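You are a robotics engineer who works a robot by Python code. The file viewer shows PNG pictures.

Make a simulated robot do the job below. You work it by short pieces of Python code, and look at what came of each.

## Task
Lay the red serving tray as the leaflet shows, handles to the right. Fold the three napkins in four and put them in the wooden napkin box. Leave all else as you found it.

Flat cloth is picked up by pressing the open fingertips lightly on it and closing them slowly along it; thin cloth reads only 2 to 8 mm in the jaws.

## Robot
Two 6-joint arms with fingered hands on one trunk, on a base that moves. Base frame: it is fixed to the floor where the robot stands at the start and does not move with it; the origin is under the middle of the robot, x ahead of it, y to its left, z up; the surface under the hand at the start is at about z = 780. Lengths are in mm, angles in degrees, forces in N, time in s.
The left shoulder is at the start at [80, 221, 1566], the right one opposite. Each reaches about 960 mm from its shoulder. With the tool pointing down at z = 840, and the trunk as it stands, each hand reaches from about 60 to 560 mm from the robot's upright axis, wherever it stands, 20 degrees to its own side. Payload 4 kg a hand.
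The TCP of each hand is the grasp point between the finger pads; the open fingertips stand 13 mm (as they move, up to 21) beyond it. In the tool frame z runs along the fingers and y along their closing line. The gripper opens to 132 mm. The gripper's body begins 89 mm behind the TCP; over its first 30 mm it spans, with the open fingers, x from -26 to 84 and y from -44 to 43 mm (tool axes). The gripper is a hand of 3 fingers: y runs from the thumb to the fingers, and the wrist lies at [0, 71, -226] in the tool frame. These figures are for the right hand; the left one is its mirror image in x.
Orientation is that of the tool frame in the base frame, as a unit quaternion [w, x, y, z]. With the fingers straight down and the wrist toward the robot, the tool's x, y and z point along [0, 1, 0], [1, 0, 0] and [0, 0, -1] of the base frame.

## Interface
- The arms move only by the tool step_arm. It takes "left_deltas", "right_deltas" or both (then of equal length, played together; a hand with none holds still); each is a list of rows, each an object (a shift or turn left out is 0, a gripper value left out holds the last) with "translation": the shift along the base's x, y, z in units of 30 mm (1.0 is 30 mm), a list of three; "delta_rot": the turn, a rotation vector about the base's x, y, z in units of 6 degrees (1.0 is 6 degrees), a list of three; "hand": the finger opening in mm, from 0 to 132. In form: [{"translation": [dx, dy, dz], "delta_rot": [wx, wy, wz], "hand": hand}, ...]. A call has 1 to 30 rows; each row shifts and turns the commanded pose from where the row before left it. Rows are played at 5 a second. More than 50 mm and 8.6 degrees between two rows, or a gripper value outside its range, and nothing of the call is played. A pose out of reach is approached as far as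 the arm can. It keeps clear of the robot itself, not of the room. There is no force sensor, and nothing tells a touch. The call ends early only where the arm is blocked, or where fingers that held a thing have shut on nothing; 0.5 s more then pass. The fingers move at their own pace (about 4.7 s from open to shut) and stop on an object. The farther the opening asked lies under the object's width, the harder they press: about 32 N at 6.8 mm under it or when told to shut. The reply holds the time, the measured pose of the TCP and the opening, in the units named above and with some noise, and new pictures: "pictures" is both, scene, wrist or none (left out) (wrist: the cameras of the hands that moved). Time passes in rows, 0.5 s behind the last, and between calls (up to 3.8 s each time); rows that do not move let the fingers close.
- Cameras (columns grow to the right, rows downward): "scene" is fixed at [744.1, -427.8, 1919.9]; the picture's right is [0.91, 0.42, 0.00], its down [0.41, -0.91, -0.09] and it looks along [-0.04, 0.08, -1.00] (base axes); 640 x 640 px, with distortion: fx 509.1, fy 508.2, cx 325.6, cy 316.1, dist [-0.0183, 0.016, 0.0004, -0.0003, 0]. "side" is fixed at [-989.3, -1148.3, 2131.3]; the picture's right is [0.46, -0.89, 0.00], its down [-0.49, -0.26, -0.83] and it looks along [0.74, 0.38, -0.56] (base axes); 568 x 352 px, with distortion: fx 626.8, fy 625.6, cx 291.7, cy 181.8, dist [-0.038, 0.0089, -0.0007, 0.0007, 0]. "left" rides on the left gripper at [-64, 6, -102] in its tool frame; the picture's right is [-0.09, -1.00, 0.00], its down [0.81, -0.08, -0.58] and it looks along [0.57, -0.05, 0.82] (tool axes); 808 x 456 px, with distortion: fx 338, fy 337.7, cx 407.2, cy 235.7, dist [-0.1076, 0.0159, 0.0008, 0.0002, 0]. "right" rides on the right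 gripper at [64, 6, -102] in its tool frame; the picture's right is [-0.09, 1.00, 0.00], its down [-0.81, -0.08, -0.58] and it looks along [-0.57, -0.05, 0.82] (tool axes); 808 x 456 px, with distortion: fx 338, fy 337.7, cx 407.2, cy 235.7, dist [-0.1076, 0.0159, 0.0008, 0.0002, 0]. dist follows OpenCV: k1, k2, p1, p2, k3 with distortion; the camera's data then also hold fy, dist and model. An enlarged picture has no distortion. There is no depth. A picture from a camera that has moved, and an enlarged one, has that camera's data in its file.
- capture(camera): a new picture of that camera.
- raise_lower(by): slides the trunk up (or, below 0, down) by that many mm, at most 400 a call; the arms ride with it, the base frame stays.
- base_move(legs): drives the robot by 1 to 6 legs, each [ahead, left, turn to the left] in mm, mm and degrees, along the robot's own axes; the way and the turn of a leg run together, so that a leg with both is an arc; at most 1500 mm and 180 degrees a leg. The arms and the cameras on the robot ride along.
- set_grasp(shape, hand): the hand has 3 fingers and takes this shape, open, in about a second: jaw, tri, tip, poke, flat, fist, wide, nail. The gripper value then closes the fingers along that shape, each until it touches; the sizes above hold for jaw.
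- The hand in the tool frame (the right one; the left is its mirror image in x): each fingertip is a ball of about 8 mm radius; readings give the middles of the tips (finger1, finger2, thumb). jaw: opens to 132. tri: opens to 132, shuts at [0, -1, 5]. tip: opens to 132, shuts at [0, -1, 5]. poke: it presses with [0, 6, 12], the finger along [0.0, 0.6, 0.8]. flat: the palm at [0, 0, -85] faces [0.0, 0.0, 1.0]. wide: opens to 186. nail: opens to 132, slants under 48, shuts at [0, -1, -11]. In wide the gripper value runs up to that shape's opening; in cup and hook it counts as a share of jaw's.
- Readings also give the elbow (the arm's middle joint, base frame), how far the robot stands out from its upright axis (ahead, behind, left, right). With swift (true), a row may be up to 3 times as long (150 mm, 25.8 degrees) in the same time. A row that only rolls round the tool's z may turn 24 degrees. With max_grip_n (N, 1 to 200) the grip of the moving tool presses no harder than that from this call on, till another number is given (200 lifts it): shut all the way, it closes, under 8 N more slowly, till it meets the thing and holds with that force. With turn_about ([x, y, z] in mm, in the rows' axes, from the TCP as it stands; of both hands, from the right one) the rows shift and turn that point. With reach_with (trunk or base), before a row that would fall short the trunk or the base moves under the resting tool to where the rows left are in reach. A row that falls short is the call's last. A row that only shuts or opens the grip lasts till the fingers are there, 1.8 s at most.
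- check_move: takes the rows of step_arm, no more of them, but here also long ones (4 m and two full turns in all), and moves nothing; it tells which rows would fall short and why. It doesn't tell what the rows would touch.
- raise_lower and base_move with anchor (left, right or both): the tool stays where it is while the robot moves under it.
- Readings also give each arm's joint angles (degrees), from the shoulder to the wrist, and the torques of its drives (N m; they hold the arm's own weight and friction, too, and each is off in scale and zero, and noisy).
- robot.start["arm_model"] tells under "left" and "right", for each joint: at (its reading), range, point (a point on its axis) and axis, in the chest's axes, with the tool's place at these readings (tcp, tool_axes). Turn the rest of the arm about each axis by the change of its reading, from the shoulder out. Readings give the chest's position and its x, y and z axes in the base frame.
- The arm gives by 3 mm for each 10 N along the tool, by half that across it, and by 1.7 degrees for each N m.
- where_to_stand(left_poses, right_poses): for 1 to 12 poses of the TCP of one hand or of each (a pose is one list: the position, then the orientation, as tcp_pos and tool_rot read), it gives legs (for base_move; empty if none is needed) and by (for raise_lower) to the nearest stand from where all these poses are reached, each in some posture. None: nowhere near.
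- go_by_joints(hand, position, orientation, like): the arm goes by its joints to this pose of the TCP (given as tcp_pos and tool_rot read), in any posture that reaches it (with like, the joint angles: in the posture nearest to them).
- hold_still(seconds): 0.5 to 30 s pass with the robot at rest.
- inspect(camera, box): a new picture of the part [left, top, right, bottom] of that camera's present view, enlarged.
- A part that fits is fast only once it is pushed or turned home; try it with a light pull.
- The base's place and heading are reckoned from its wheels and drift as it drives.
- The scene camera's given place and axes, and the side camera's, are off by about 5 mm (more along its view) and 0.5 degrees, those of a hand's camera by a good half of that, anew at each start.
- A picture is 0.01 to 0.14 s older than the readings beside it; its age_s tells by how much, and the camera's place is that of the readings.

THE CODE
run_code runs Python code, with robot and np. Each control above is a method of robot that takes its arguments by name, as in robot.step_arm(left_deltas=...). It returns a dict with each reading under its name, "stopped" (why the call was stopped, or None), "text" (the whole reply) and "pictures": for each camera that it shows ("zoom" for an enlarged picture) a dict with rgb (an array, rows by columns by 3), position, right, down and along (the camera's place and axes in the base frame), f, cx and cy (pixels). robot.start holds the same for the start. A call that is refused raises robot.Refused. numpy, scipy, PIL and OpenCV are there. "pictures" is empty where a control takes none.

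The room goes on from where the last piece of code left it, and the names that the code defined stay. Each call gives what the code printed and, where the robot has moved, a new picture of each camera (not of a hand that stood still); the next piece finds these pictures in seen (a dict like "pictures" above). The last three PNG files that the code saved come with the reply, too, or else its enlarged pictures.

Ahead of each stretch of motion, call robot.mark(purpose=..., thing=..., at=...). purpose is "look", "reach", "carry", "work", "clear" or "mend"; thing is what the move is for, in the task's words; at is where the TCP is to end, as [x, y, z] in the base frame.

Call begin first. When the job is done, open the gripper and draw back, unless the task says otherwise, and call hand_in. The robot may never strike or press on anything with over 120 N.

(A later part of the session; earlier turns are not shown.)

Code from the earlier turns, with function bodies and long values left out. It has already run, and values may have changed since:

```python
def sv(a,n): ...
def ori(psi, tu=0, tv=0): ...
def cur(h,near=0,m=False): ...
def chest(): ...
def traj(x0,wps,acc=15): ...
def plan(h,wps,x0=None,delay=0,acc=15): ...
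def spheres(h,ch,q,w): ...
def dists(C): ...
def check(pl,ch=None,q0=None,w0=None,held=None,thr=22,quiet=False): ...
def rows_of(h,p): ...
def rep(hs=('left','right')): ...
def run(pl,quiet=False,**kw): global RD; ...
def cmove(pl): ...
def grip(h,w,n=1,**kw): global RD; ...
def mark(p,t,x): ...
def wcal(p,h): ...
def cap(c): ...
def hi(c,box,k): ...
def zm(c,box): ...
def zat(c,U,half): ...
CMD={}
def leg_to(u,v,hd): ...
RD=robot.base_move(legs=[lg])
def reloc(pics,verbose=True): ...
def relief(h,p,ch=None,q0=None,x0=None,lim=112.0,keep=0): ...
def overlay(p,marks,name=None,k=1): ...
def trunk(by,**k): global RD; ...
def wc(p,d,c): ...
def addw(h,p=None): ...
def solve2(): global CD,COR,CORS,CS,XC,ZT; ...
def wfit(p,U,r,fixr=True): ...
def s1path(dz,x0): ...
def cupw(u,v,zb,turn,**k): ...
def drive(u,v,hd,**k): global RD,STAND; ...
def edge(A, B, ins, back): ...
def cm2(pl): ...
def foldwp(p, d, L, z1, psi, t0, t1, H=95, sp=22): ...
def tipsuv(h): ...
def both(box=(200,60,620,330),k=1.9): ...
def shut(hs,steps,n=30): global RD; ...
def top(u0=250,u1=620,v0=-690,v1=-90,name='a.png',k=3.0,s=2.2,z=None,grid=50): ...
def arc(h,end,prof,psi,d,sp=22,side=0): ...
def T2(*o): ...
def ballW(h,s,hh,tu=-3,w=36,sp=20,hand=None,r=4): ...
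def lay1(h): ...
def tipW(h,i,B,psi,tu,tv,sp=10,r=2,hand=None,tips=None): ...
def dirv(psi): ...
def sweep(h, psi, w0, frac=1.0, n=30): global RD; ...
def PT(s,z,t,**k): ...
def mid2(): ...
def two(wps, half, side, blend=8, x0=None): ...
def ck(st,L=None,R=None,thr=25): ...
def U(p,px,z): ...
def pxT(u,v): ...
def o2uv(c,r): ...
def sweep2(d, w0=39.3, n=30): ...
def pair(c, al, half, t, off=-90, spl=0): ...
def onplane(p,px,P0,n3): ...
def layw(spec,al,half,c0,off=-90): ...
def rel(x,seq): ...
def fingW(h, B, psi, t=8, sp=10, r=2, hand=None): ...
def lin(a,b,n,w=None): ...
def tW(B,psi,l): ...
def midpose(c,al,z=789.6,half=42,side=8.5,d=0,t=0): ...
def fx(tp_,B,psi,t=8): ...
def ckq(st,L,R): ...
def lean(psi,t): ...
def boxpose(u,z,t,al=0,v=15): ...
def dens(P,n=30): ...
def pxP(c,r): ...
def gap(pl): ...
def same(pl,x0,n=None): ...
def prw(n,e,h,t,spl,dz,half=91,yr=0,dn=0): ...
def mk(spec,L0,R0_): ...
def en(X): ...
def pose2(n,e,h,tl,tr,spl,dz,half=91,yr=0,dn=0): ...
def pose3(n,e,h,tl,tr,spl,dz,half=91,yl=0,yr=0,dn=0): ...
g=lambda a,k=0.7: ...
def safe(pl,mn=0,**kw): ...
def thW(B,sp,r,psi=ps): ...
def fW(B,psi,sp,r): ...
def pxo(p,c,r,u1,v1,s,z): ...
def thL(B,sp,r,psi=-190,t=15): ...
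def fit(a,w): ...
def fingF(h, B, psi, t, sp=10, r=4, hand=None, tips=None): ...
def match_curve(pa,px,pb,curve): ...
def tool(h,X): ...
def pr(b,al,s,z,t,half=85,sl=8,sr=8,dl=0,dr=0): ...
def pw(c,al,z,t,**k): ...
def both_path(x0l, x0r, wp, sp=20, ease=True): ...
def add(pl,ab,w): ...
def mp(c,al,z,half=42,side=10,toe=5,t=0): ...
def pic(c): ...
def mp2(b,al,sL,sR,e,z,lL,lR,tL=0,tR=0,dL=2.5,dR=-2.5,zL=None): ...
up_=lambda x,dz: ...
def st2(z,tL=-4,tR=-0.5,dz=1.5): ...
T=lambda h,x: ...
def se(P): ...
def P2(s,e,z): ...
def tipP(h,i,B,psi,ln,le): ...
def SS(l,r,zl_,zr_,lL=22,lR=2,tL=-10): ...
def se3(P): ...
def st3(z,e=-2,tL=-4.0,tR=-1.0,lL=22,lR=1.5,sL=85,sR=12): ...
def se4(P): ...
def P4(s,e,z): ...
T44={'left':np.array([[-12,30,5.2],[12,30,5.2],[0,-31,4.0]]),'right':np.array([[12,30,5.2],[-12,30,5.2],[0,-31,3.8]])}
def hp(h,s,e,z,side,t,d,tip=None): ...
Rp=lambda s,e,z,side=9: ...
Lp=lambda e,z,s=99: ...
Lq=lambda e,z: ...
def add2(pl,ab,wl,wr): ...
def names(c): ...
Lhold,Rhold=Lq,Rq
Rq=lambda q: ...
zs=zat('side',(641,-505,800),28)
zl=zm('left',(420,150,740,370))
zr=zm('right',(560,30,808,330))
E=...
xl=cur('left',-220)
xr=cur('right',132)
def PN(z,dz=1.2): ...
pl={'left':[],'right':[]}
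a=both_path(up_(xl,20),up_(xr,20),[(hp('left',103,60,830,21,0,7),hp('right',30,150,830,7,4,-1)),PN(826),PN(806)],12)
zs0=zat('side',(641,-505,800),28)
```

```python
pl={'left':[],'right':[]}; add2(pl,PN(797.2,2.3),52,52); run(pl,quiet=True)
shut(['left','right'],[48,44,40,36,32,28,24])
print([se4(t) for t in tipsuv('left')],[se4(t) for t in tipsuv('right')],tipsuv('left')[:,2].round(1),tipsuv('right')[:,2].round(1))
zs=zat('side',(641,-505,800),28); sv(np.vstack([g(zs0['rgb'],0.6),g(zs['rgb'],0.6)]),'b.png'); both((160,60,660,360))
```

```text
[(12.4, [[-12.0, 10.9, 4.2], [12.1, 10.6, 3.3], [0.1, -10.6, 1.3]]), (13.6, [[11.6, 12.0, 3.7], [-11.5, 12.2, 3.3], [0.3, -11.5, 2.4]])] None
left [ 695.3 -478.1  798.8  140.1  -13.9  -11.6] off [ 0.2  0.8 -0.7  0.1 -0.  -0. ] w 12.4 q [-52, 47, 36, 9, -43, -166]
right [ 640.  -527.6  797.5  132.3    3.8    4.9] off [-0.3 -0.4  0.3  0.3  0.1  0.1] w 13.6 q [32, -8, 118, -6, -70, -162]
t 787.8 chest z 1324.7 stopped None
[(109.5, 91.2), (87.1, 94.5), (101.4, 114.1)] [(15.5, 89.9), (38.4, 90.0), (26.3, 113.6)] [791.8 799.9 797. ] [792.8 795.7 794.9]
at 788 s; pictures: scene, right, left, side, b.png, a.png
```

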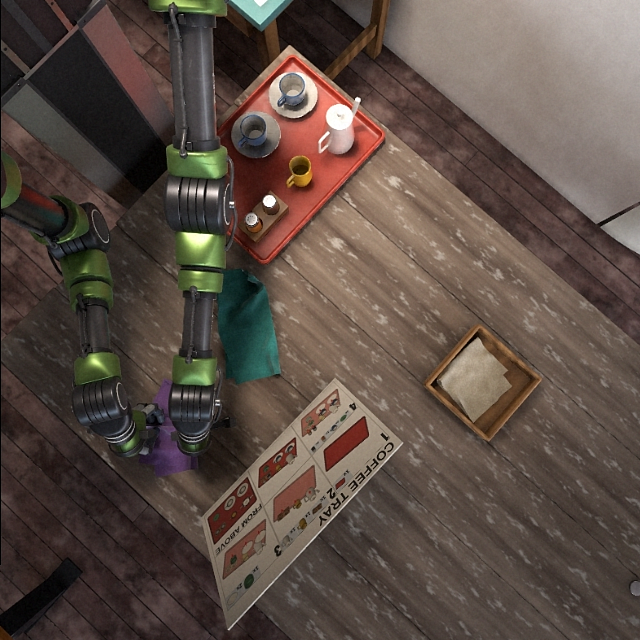

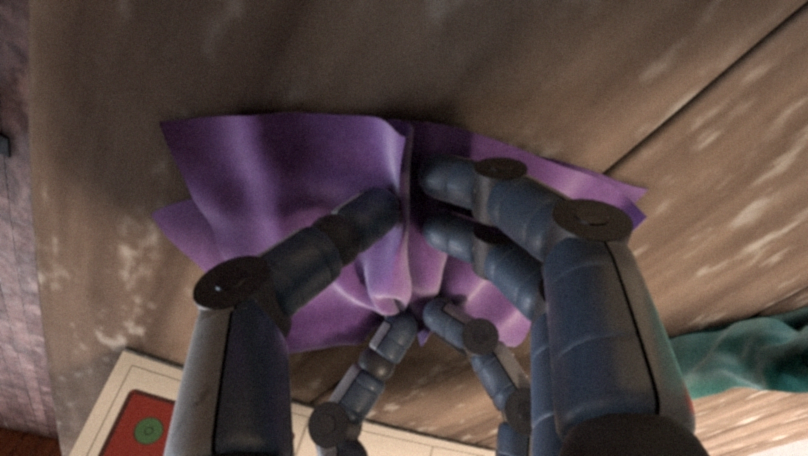

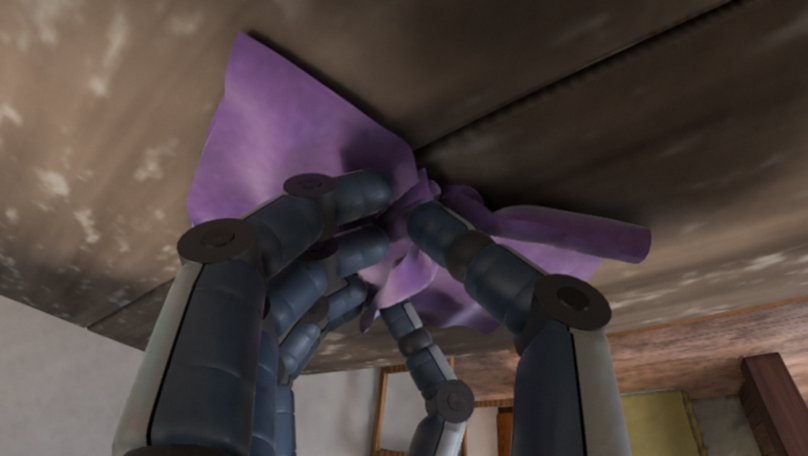

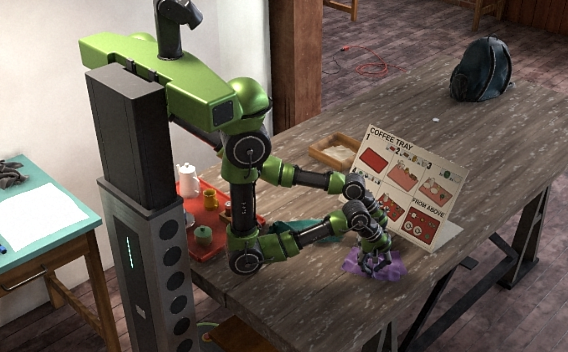

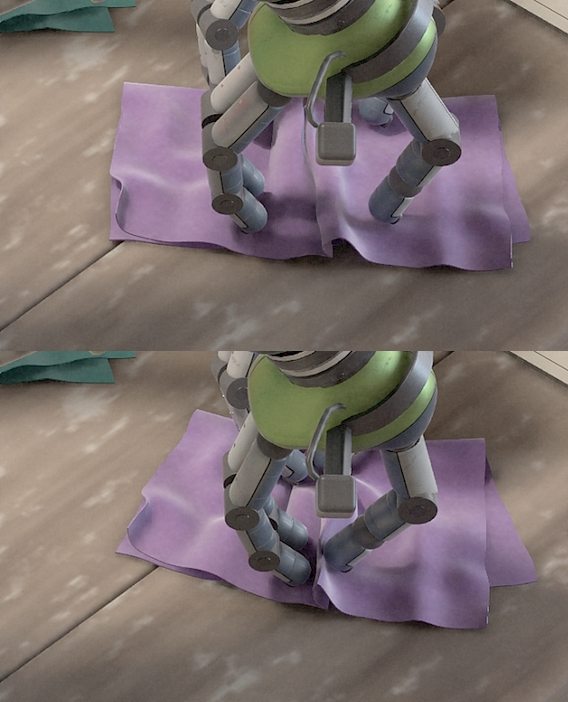

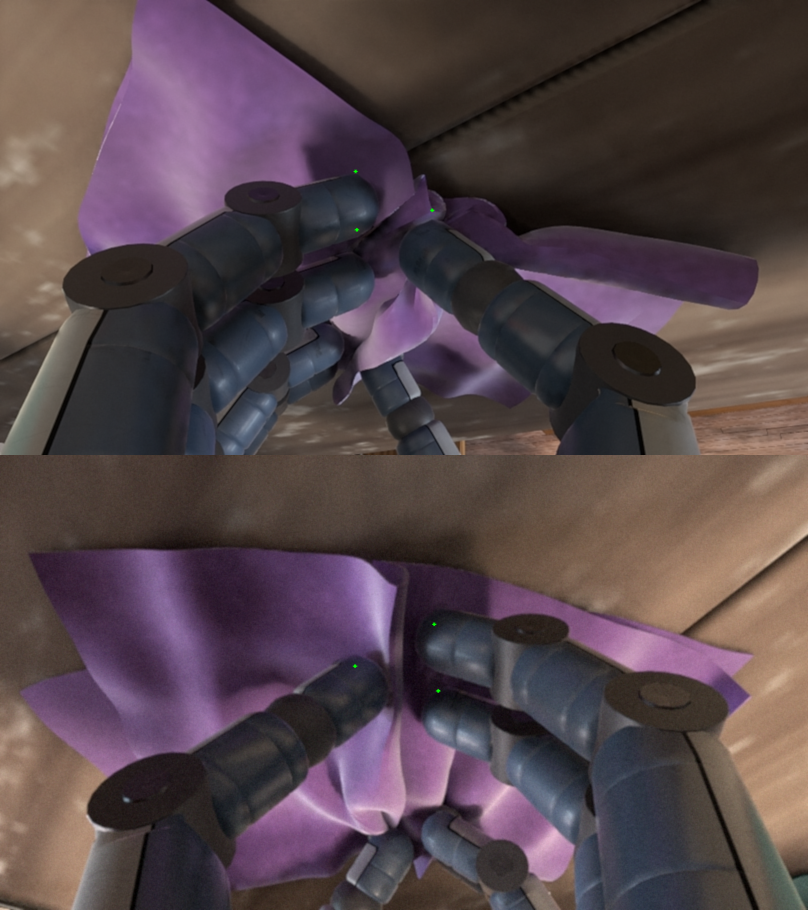

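```python
shut(['left','right'],[0,0])
pl={'left':[],'right':[]}
for z in (801,808,817,826,834,838): add2(pl,PN(z,2.3),None,None)
safe(pl,8); mark('carry','purple napkin',P4(63,103,838)); run(pl,max_grip_n=30)
print(RD['left_fingertips'],RD['right_fingertips'])
zs=zat('side',(641,-505,810),30); sv(g(zs['rgb'],0.5),'b.png'); both((160,20,660,340))
```

```text
[(8.1, [[-12.6, 7.0, 1.5], [12.2, 3.1, 1.7], [-0.1, -3.9, 0.2]]), (8.1, [[11.1, 6.4, 3.1], [-11.8, 4.5, 1.5], [0.1, -4.3, -0.3]])] None
left [ 695.  -478.4  798.8  140.1  -14.   -11.6] off [-0.1  0.5 -0.7  0.1 -0.1 -0.1] w 8.1 q [-52, 47, 35, 9, -43, -166]
right [ 640.3 -527.4  797.5  132.3    3.8    4.9] off [-0.  -0.2  0.3  0.3  0.1  0.1] w 8.1 q [32, -8, 118, -6, -70, -161]
t 788.7 chest z 1324.7 stopped None
left rows 6 ik err 0.0 margin 5 @0 [-52, 49, 34, 10, -43, -167] max step 3 end [-52, 46, 44, 8, -51, -165]
right rows 6 ik err 0.0 margin 10 @5 [32, -6, 122, -6, -77, -162] max step 2 end [32, -6, 122, -6, -77, -162]
  near: {'l:table': (5, 'tip', 0), 'r:table': (5, 'tip', 0)} arms (13, 'wrist', 'wrist', 0)
left [ 694.9 -478.   839.   140.1  -13.9  -11.6] off [-0.1  0.9 -1.3  0.1 -0.  -0. ] w 6.5 q [-52, 45, 46, 8, -52, -164]
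right [ 640.5 -526.9  837.6  132.3    3.8    4.9] off [ 0.1  0.2 -0.4  0.3  0.1  0.1] w 8.1 q [32, -7, 123, -6, -77, -162]
t 790.4 chest z 1324.7 stopped None
[[-12.6, 7.0, 1.5], [11.4, 1.4, 1.1], [0.4, -2.9, -1.7]] [[11.1, 6.4, 3.1], [-11.8, 4.5, 1.5], [0.1, -4.3, -0.3]]
at 790 s; pictures: scene, right, left, side, b.png, a.png
```

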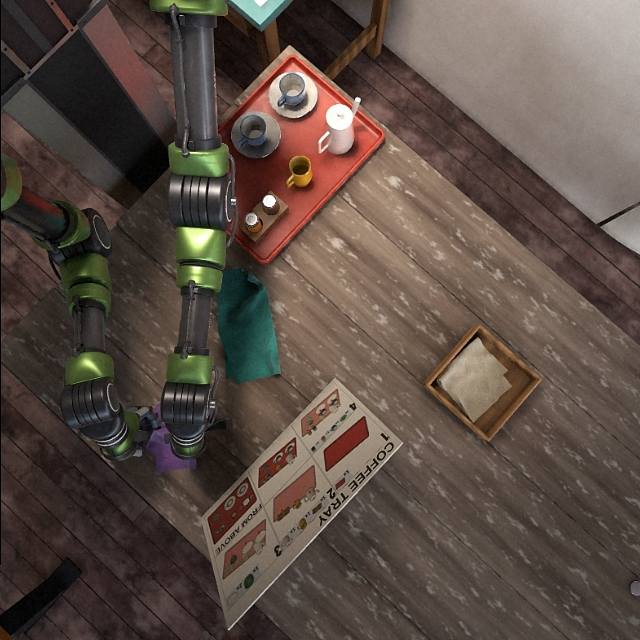

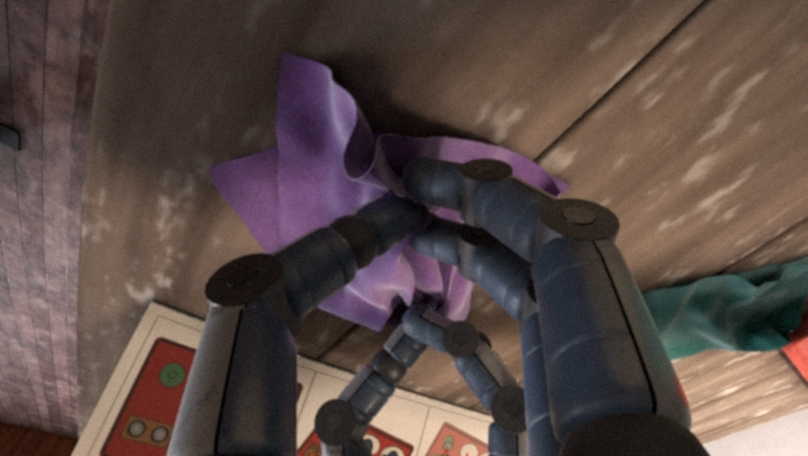

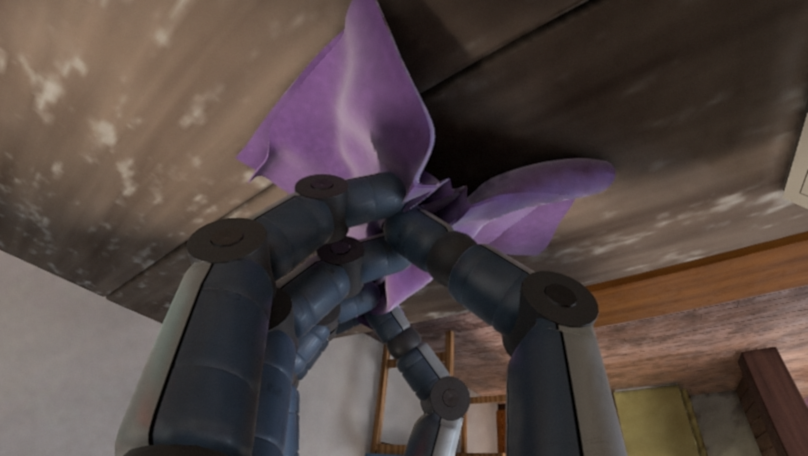

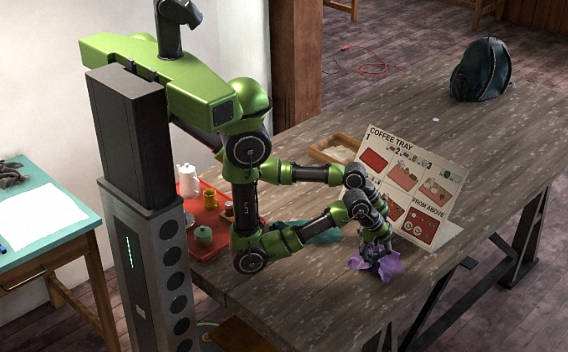

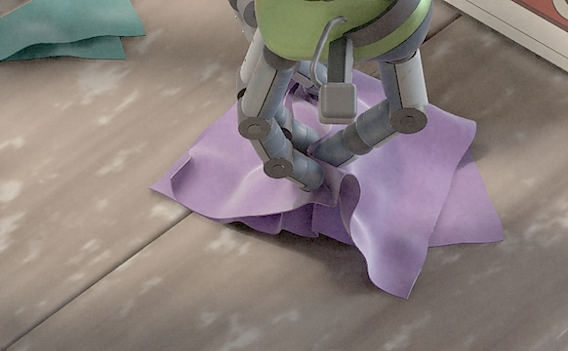

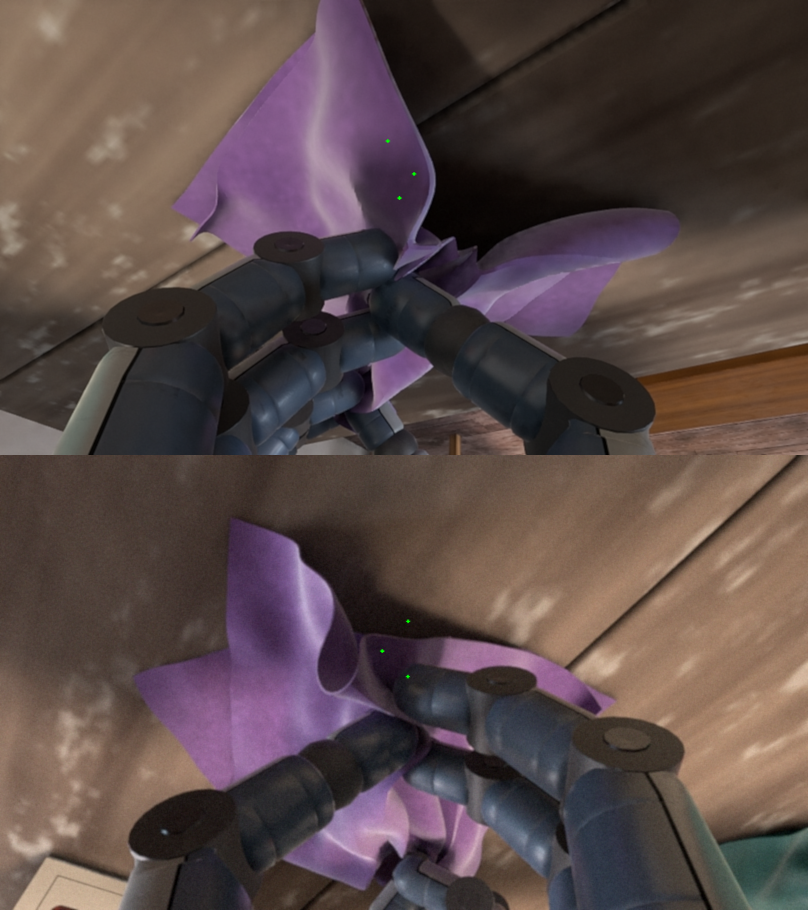

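```python
pl={'left':[],'right':[]}
for z in (834,826,817,809,804): add2(pl,PN(z,2.3),None,None)
mark('mend','purple napkin',P4(63,103,804)); run(pl,max_grip_n=30,quiet=True)
shut(['left','right'],[30])
pl={'left':[],'right':[]}
for z,w in ((808,36),(816,44),(828,44),(838,44)): add2(pl,PN(z,2.3),w,w)
run(pl)
zs=zat('side',(641,-505,800),32); sv(g(zs['rgb'],0.55),'b.png')
zl=zm('left',(110,0,690,326)); zr=zm('right',(130,20,700,340)); sv(np.vstack([g(zl['rgb'],0.6),g(zr['rgb'],0.6)]),'a.png')
```

```text
[(29.8, [[-12.1, 22.6, 5.9], [12.4, 22.7, 5.3], [-0.1, -24.8, 3.9]]), (30.4, [[12.2, 24.2, 4.7], [-11.5, 22.9, 4.6], [-0.8, -23.6, 4.0]])] None
left [ 694.8 -477.9  804.7  140.1  -13.9  -11.6] off [-0.2  1.  -1.6  0.1 -0.  -0. ] w 29.8 q [-52, 47, 38, 9, -45, -166]
right [ 640.5 -527.2  804.   132.3    3.8    4.9] off [ 0.2 -0.   0.   0.3  0.1  0.1] w 30.4 q [32, -8, 118, -6, -71, -162]
t 792.8 chest z 1324.7 stopped None
left [ 695.  -477.7  839.1  140.1  -13.9  -11.6] off [-0.1  1.1 -1.2  0.1 -0.  -0. ] w 42.5 q [-52, 45, 46, 8, -52, -164]
right [ 639.7 -527.1  838.   132.3    3.8    4.9] off [-0.7  0.1  0.   0.3  0.1  0.1] w 42.8 q [32, -7, 123, -6, -77, -162]
t 794.2 chest z 1324.7 stopped None
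at 794 s; pictures: scene, right, left, side, b.png, a.png
```

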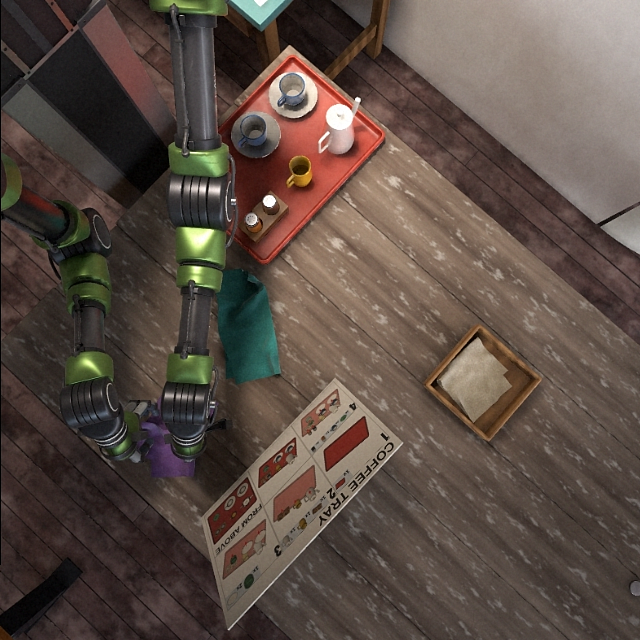

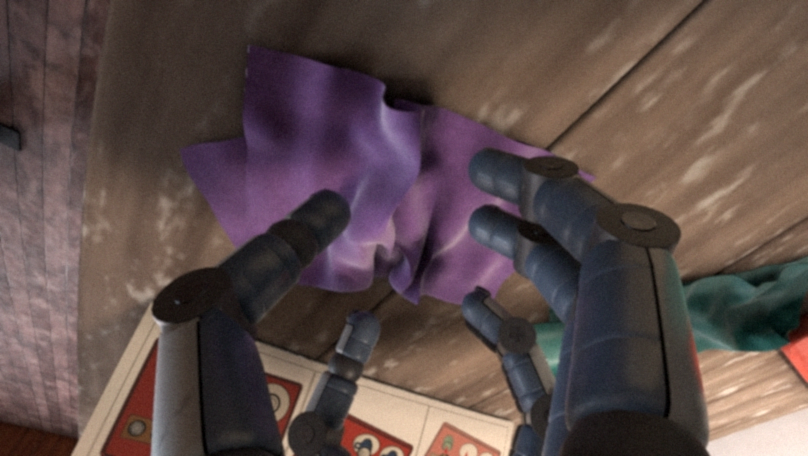

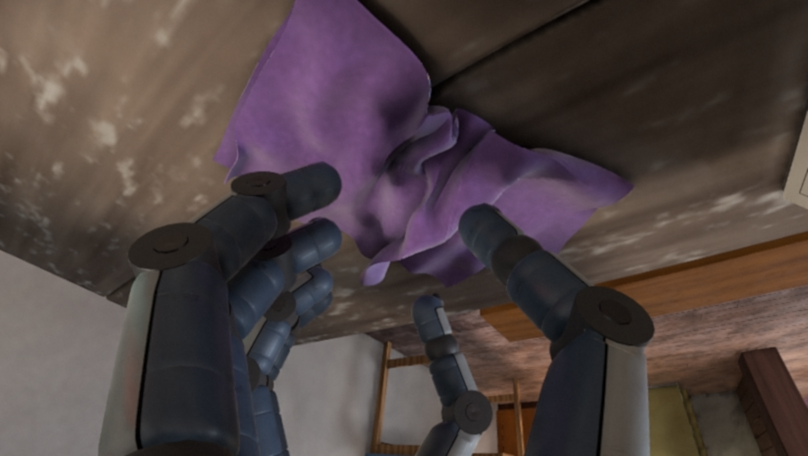

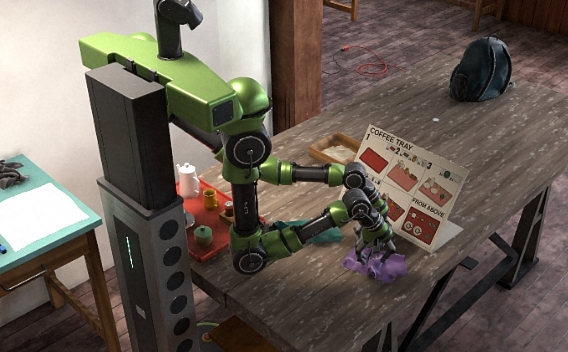

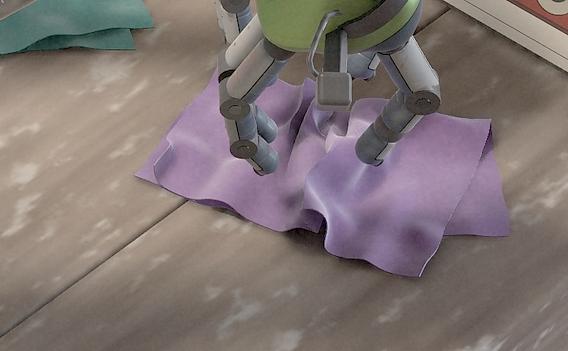

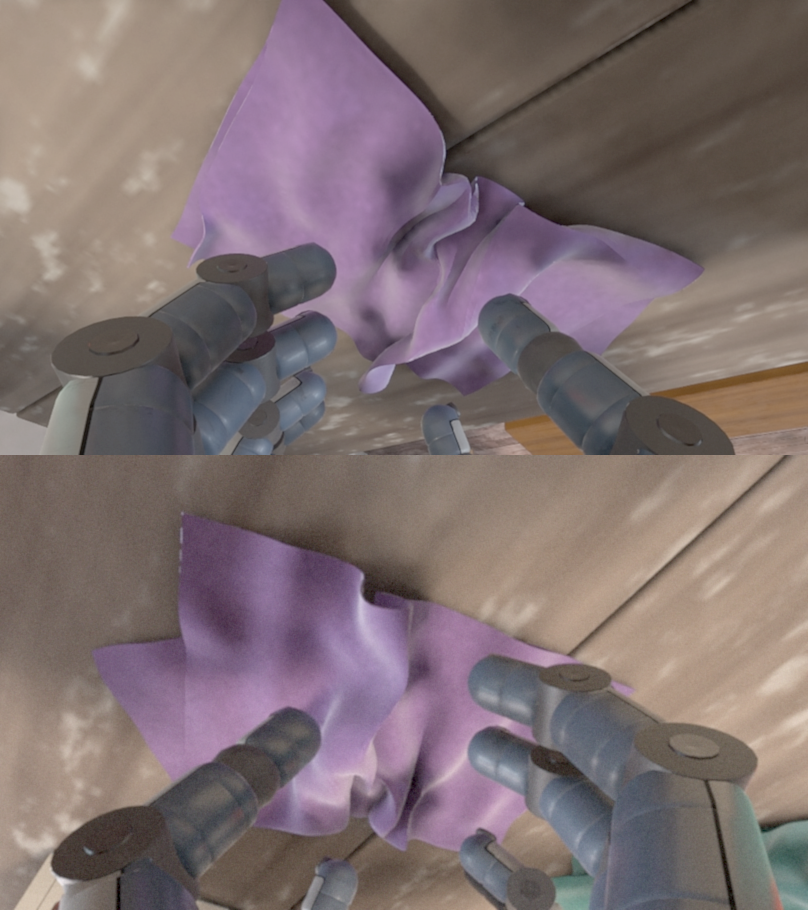

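```python
for nm,o in (('Ff',((zs,(490,120)),(zl,(704,268)))),('C',((zs,(511,235)),(zr,(92,196)))),('B',((zs,(420,277)),(zr,(181,56)))),('Dc',((zs,(133,175)),(zl,(171,236))))):
    X,e=T2(*o); print(nm,X,se4(X),e)
for nm,px,z in (('Fn',(218,68),790),('hem',(200,203),784),('hem',(290,234),784),('top',(350,260),786),('side',(443,236),786)): X=U(zs,px,z); print(nm,X,se4(X))
for nm,px,z in (('tube',(325,0),789),('tube',(400,75),790),('tube',(440,130),792),('end',(280,0),787),('end',(230,110),787)): X=U(zl,px,z); print(nm,X,se4(X))
pt=top(510,830,-670,-350,'c.png',k=4,s=2.6)
```

```text
Ff [ 775.7 -555.2  790.9] (106.9, 214.8) [0.1, 0.1]
C [ 707.1 -619.1  782.8] (13.2, 214.8) [1.4, 1.4]
B [ 636.5 -606.2  789.7] (-29.7, 157.2) [0.8, 0.8]
Dc [ 594.  -431.7  785.1] (58.3, 0.6) [1.1, 1.1]
Fn [ 700.3 -407.1  790. ] (152.8, 55.1)
hem [ 603.5 -473.6  784. ] (36.6, 37.7)
hem [ 619.3 -527.8  784. ] (11.2, 88.1)
top [ 624.3 -567.2  786. ] (-12.0, 120.3)
side [ 677.8 -593.1  786. ] (9.5, 175.8)
tube [ 710.9 -412.4  789. ] (156.9, 66.2)
tube [ 716.9 -436.3  790. ] (145.0, 87.8)
tube [ 718.7 -454.6  792. ] (133.8, 102.4)
end [ 700.4 -405.8  787. ] (153.7, 54.2)
end [ 664.7 -415.1  787. ] (121.3, 36.7)
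at 794 s; pictures: c.png
```

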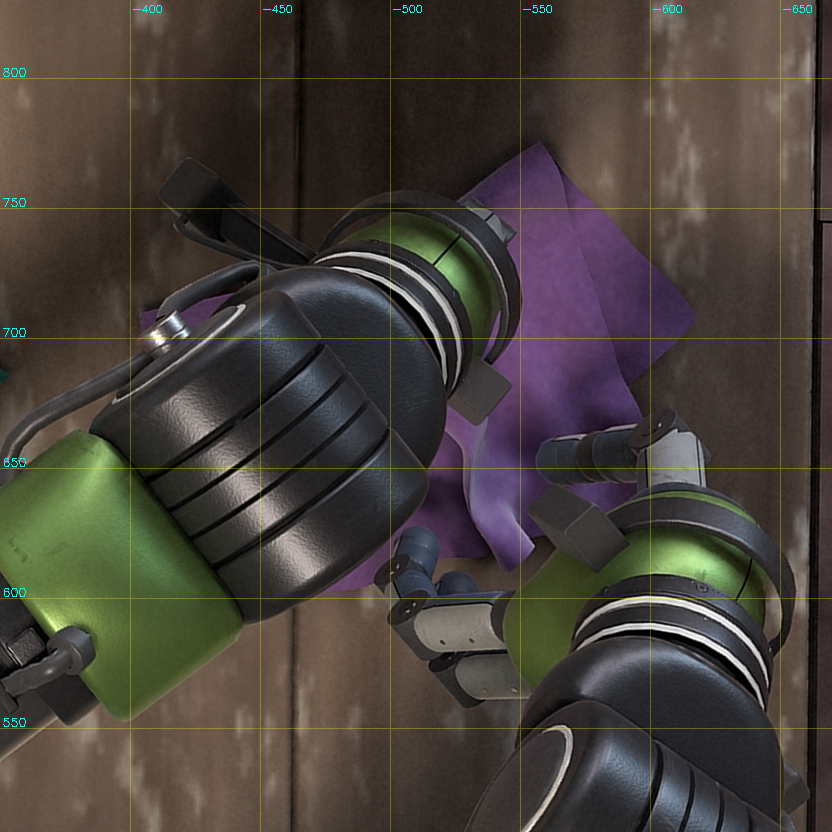

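```python
xl=cur('left',-220); xr=cur('right',132)
Lt=lambda s,e,z,side=23: hp('left',s,e,z,side,-10,7,tip=2)
Rp=lambda s,e,z,side=9: hp('right',s,e,z,side,8,-2,tip=0)
pl=both_path(xl,xr,[(Lt(112,80,826),Rp(-8,125,826)),(Lt(108,49,804),Rp(-16,143,803))],14)
for zl_,zr_ in ((797,796),(791.5,790),(787.8,786.3)): add(pl,(Lt(108,49,zl_),Rp(-16,143,zr_)),None)
for k in range(1,8):
    f=k/7; add(pl,(Lt(108,49,787.8),Rp(-16+21*f**1.5,143+50*f,786.3)),None)
safe(pl,10); cm2(pl)
mark('mend','purple napkin',pl['right'][-1][0][:3]); run(pl)
print([se4(t) for t in tipsuv('left')],[se4(t) for t in tipsuv('right')],tipsuv('left')[:,2].round(1),tipsuv('right')[:,2].round(1))
zs=zat('side',(656,-505,800),36); sv(g(zs['rgb'],0.6),'b.png'); pt=top(510,830,-670,-350,'c.png',k=4,s=2.6)
```

```text
left rows 19 ik err 0.0 margin 5 @3 [-50, 44, 48, 15, -61, -167] max step 4 end [-50, 35, 58, 15, -62, -166]
right rows 19 ik err 0.0 margin 5 @8 [40, -4, 113, -1, -61, -167] max step 4 end [38, 4, 102, -2, -57, -165]
  near: {'l:table': (-1, 'tip', 11), 'r:table': (-3, 'tip', 11)} arms (22, 'wrist', 'wrist', 0)
every row is in reach
left fingertips at the last pose, as now bent (base frame): [[493.0, -547.0, 794.0], [476.0, -560.0, 804.0], [515.0, -605.0, 787.0]]
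right fingertips at the last pose, as now bent (base frame): [[486.0, -780.0, 785.0], [508.0, -770.0, 789.0], [521.0, -831.0, 797.0]]
left [ 643.2 -411.9  801.3  139.9  -23.4   -8.6] off [ 0.5  0.3  3.2 -0.1  0.3 -0.3] w 42.5 q [-50, 34, 60, 15, -63, -166]
right [ 711.8 -623.6  799.8  131.1   11.5    0.2] off [-1.5 -0.   2.5  0.1 -0.5 -0.1] w 43.1 q [38, 3, 103, -2, -58, -165]
t 798.5 chest z 1324.8 stopped None
[(113.5, -12.5), (92.6, -8.9), (108.1, 47.3)] [(4.8, 192.6), (27.2, 192.7), (12.7, 252.2)] [798.1 807.9 791.8] [789.4 791.1 799.8]
at 798 s; pictures: scene, right, left, side, b.png, c.png
```

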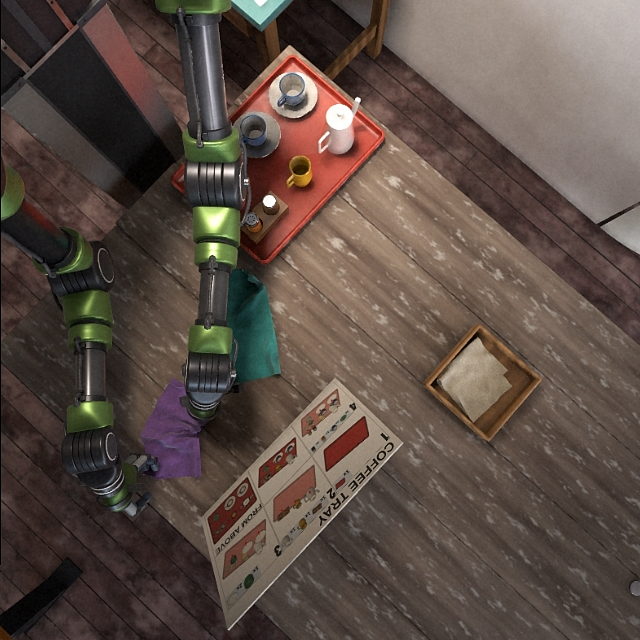

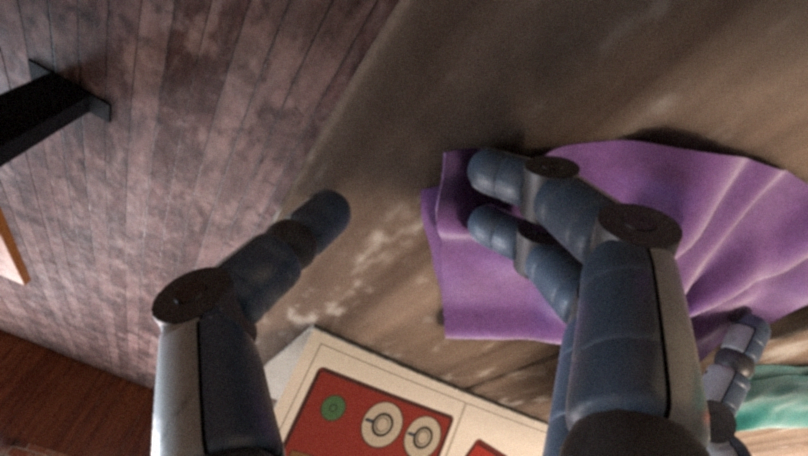

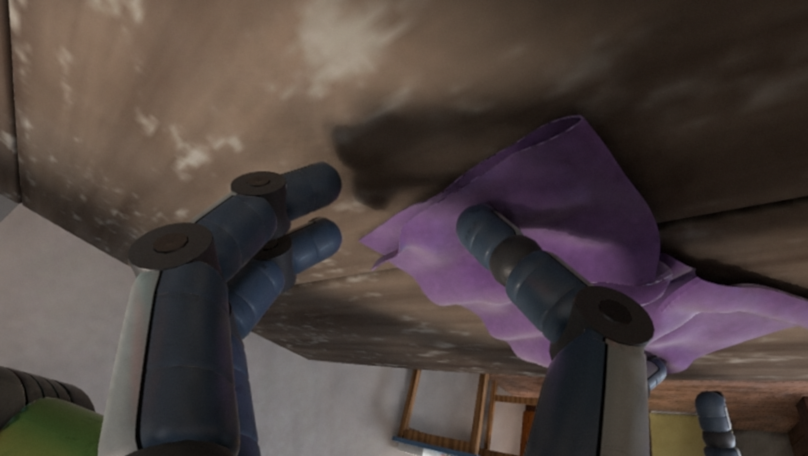

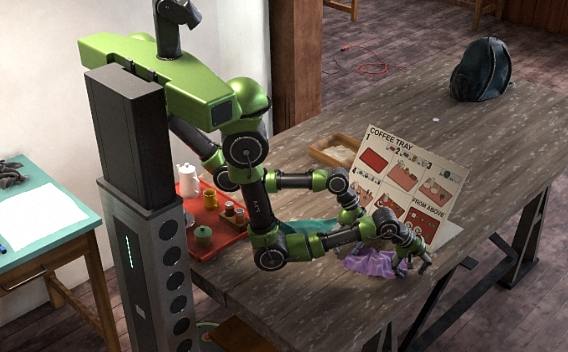

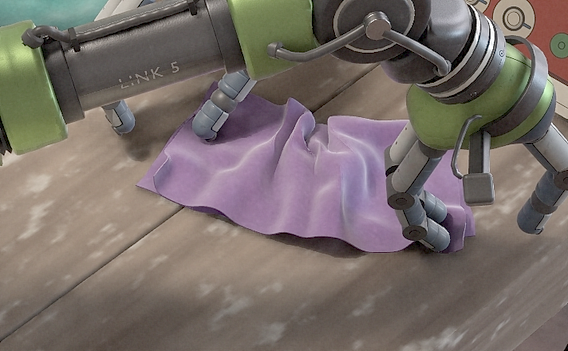

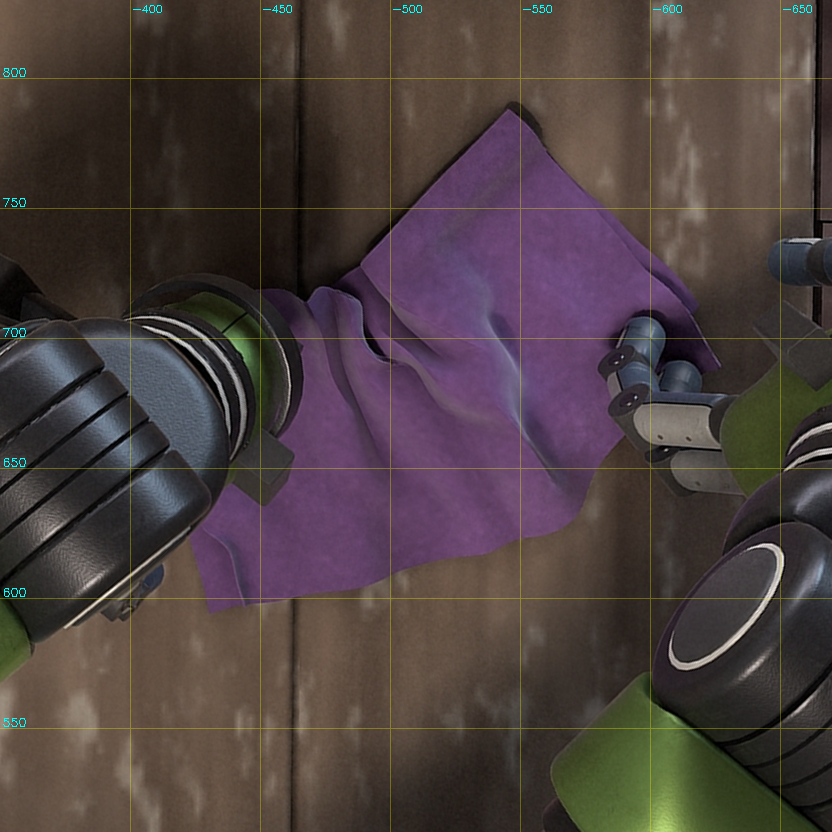

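```python
rep()
print(chest())
print(tipsuv('left'),tipsuv('right'))
top(230,1000,-700,-80,name='a.png',k=1.6)
both()
```

```text
left [ 643.2 -411.9  801.3  139.9  -23.4   -8.6] off [ 0.5  0.3  3.2 -0.1  0.3 -0.3] w 42.5 q [-50, 34, 60, 15, -63, -166]
right [ 711.8 -623.6  799.8  131.1   11.5    0.2] off [-1.5 -0.   2.5  0.1 -0.5 -0.1] w 43.1 q [38, 3, 103, -2, -58, -165]
t 798.5 chest z 1324.8 stopped None
(array([ 223.1, -107.8, 1324.8]), array([[ 1., -0.,  0.],
       [ 0.,  1., -0.],
       [-0.,  0.,  1.]]))
[[ 625.4 -384.5  798.1]
 [ 612.6 -401.3  807.9]
 [ 662.3 -431.9  791.8]] [[ 685.9 -608.6  789.4]
 [ 702.3 -593.4  791.1]
 [ 732.3 -646.8  799.8]]
at 798 s; pictures: a.png
```

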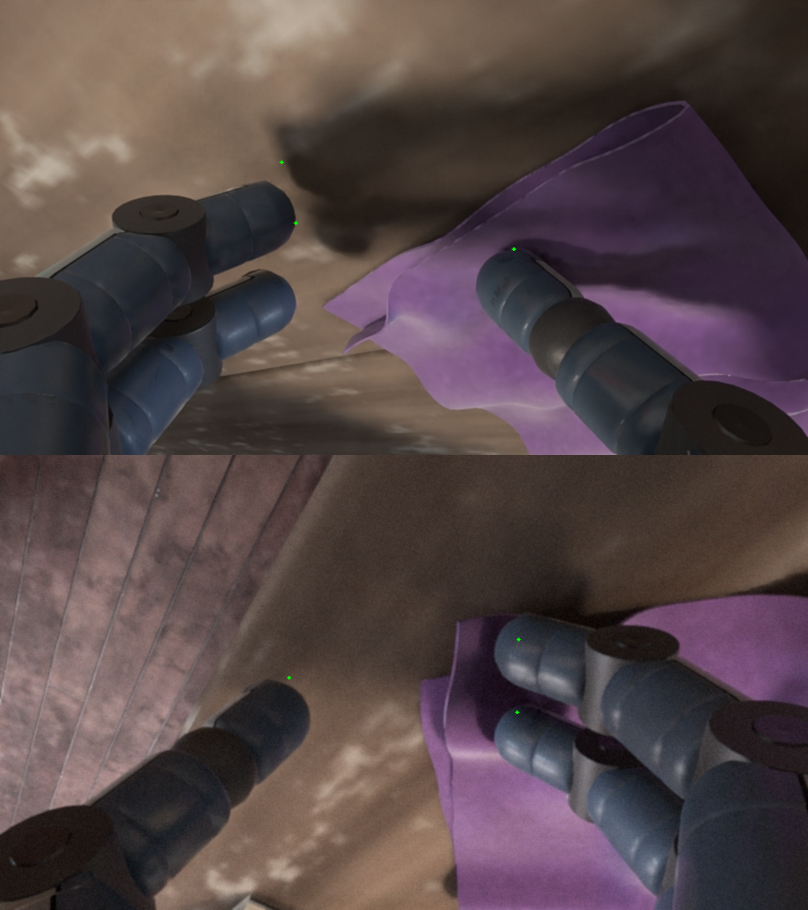

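```python
top(230,1000,-700,-80,name='t.png',k=1.6)
print(Lt(108,49,787.8)); print(Rp(5,193,786.3)); print(Rp(5,193,786.3,1.5))
print(cur('left',-220),cur('right',131))
print(CMD)
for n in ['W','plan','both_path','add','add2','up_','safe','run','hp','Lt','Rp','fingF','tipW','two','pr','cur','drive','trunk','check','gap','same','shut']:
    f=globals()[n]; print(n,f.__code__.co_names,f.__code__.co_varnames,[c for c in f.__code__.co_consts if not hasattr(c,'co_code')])
```

```text
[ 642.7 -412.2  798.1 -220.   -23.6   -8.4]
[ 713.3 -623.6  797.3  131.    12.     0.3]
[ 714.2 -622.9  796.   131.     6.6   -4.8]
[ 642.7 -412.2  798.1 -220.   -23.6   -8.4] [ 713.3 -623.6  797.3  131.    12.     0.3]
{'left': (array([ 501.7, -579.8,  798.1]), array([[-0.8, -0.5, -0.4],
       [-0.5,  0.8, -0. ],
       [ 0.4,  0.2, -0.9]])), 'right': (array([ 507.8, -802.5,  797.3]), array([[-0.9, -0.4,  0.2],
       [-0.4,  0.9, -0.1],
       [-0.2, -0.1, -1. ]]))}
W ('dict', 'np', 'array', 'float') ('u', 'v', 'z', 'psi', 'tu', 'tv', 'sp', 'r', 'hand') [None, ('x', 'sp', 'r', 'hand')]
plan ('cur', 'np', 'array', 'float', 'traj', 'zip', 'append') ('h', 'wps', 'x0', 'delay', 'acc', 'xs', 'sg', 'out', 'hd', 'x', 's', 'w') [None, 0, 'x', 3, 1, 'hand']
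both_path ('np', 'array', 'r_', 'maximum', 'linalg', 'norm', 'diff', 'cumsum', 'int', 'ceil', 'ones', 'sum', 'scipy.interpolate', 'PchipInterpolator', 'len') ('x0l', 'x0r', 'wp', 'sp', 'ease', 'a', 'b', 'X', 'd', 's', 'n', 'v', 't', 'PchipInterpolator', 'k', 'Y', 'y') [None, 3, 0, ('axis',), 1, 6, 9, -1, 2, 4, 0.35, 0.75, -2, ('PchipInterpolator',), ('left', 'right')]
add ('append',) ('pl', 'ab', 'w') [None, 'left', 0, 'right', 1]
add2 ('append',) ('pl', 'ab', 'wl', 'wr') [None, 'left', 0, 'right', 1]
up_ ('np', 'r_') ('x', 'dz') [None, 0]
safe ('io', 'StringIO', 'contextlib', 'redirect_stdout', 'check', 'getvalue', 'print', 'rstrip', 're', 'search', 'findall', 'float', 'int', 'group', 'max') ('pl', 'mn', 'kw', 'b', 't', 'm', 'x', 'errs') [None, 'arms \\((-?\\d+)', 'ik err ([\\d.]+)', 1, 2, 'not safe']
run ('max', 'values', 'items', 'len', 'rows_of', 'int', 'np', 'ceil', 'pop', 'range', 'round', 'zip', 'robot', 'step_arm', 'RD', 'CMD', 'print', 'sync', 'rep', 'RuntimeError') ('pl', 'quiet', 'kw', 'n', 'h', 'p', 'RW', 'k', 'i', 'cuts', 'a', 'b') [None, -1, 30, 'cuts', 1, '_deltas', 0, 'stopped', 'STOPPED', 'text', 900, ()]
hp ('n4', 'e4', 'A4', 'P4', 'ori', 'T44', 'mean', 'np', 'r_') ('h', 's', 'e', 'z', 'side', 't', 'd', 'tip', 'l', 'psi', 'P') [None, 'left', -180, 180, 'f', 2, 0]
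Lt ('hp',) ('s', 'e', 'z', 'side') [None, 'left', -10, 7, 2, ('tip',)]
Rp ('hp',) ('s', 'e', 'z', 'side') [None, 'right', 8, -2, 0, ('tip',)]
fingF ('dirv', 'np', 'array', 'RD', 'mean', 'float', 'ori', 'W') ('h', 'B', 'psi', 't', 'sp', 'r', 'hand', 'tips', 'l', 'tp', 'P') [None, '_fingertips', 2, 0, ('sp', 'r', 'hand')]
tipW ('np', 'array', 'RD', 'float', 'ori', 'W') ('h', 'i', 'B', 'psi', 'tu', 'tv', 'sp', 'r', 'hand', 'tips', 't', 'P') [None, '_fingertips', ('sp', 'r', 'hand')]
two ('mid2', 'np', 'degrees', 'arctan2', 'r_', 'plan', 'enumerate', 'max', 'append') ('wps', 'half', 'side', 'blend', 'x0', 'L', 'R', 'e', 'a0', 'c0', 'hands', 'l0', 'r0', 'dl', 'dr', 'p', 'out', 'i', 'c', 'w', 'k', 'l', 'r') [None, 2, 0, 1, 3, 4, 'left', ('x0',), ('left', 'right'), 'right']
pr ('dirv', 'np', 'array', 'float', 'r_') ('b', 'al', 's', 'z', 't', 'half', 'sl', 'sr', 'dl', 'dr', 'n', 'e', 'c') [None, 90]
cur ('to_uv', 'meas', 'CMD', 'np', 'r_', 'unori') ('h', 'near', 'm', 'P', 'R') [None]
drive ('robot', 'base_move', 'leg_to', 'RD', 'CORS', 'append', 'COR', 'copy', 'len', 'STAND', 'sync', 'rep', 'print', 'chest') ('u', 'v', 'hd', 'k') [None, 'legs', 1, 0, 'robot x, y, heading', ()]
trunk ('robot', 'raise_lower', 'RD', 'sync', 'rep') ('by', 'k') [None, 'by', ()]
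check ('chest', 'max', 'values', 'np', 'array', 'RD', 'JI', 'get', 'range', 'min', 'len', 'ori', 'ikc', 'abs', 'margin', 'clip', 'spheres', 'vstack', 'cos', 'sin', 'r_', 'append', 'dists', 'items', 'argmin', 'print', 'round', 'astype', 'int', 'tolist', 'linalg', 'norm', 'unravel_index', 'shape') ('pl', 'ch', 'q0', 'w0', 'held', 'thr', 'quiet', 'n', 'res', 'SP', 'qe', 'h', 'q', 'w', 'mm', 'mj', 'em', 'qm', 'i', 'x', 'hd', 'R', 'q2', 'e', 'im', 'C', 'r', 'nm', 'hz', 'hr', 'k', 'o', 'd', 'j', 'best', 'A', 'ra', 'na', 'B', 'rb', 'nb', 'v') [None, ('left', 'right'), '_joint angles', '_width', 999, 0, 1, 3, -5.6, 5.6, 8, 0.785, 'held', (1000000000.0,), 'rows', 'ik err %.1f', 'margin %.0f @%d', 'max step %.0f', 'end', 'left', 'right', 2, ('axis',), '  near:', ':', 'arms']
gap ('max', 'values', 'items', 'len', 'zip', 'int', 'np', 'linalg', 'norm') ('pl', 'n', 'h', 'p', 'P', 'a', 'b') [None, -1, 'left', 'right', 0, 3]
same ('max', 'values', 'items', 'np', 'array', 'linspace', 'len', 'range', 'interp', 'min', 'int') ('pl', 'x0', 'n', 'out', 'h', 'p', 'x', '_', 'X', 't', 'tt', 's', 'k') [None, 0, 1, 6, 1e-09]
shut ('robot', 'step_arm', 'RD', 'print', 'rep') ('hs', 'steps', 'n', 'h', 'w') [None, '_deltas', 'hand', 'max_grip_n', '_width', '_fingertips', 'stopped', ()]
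at 798 s; pictures: t.png
```

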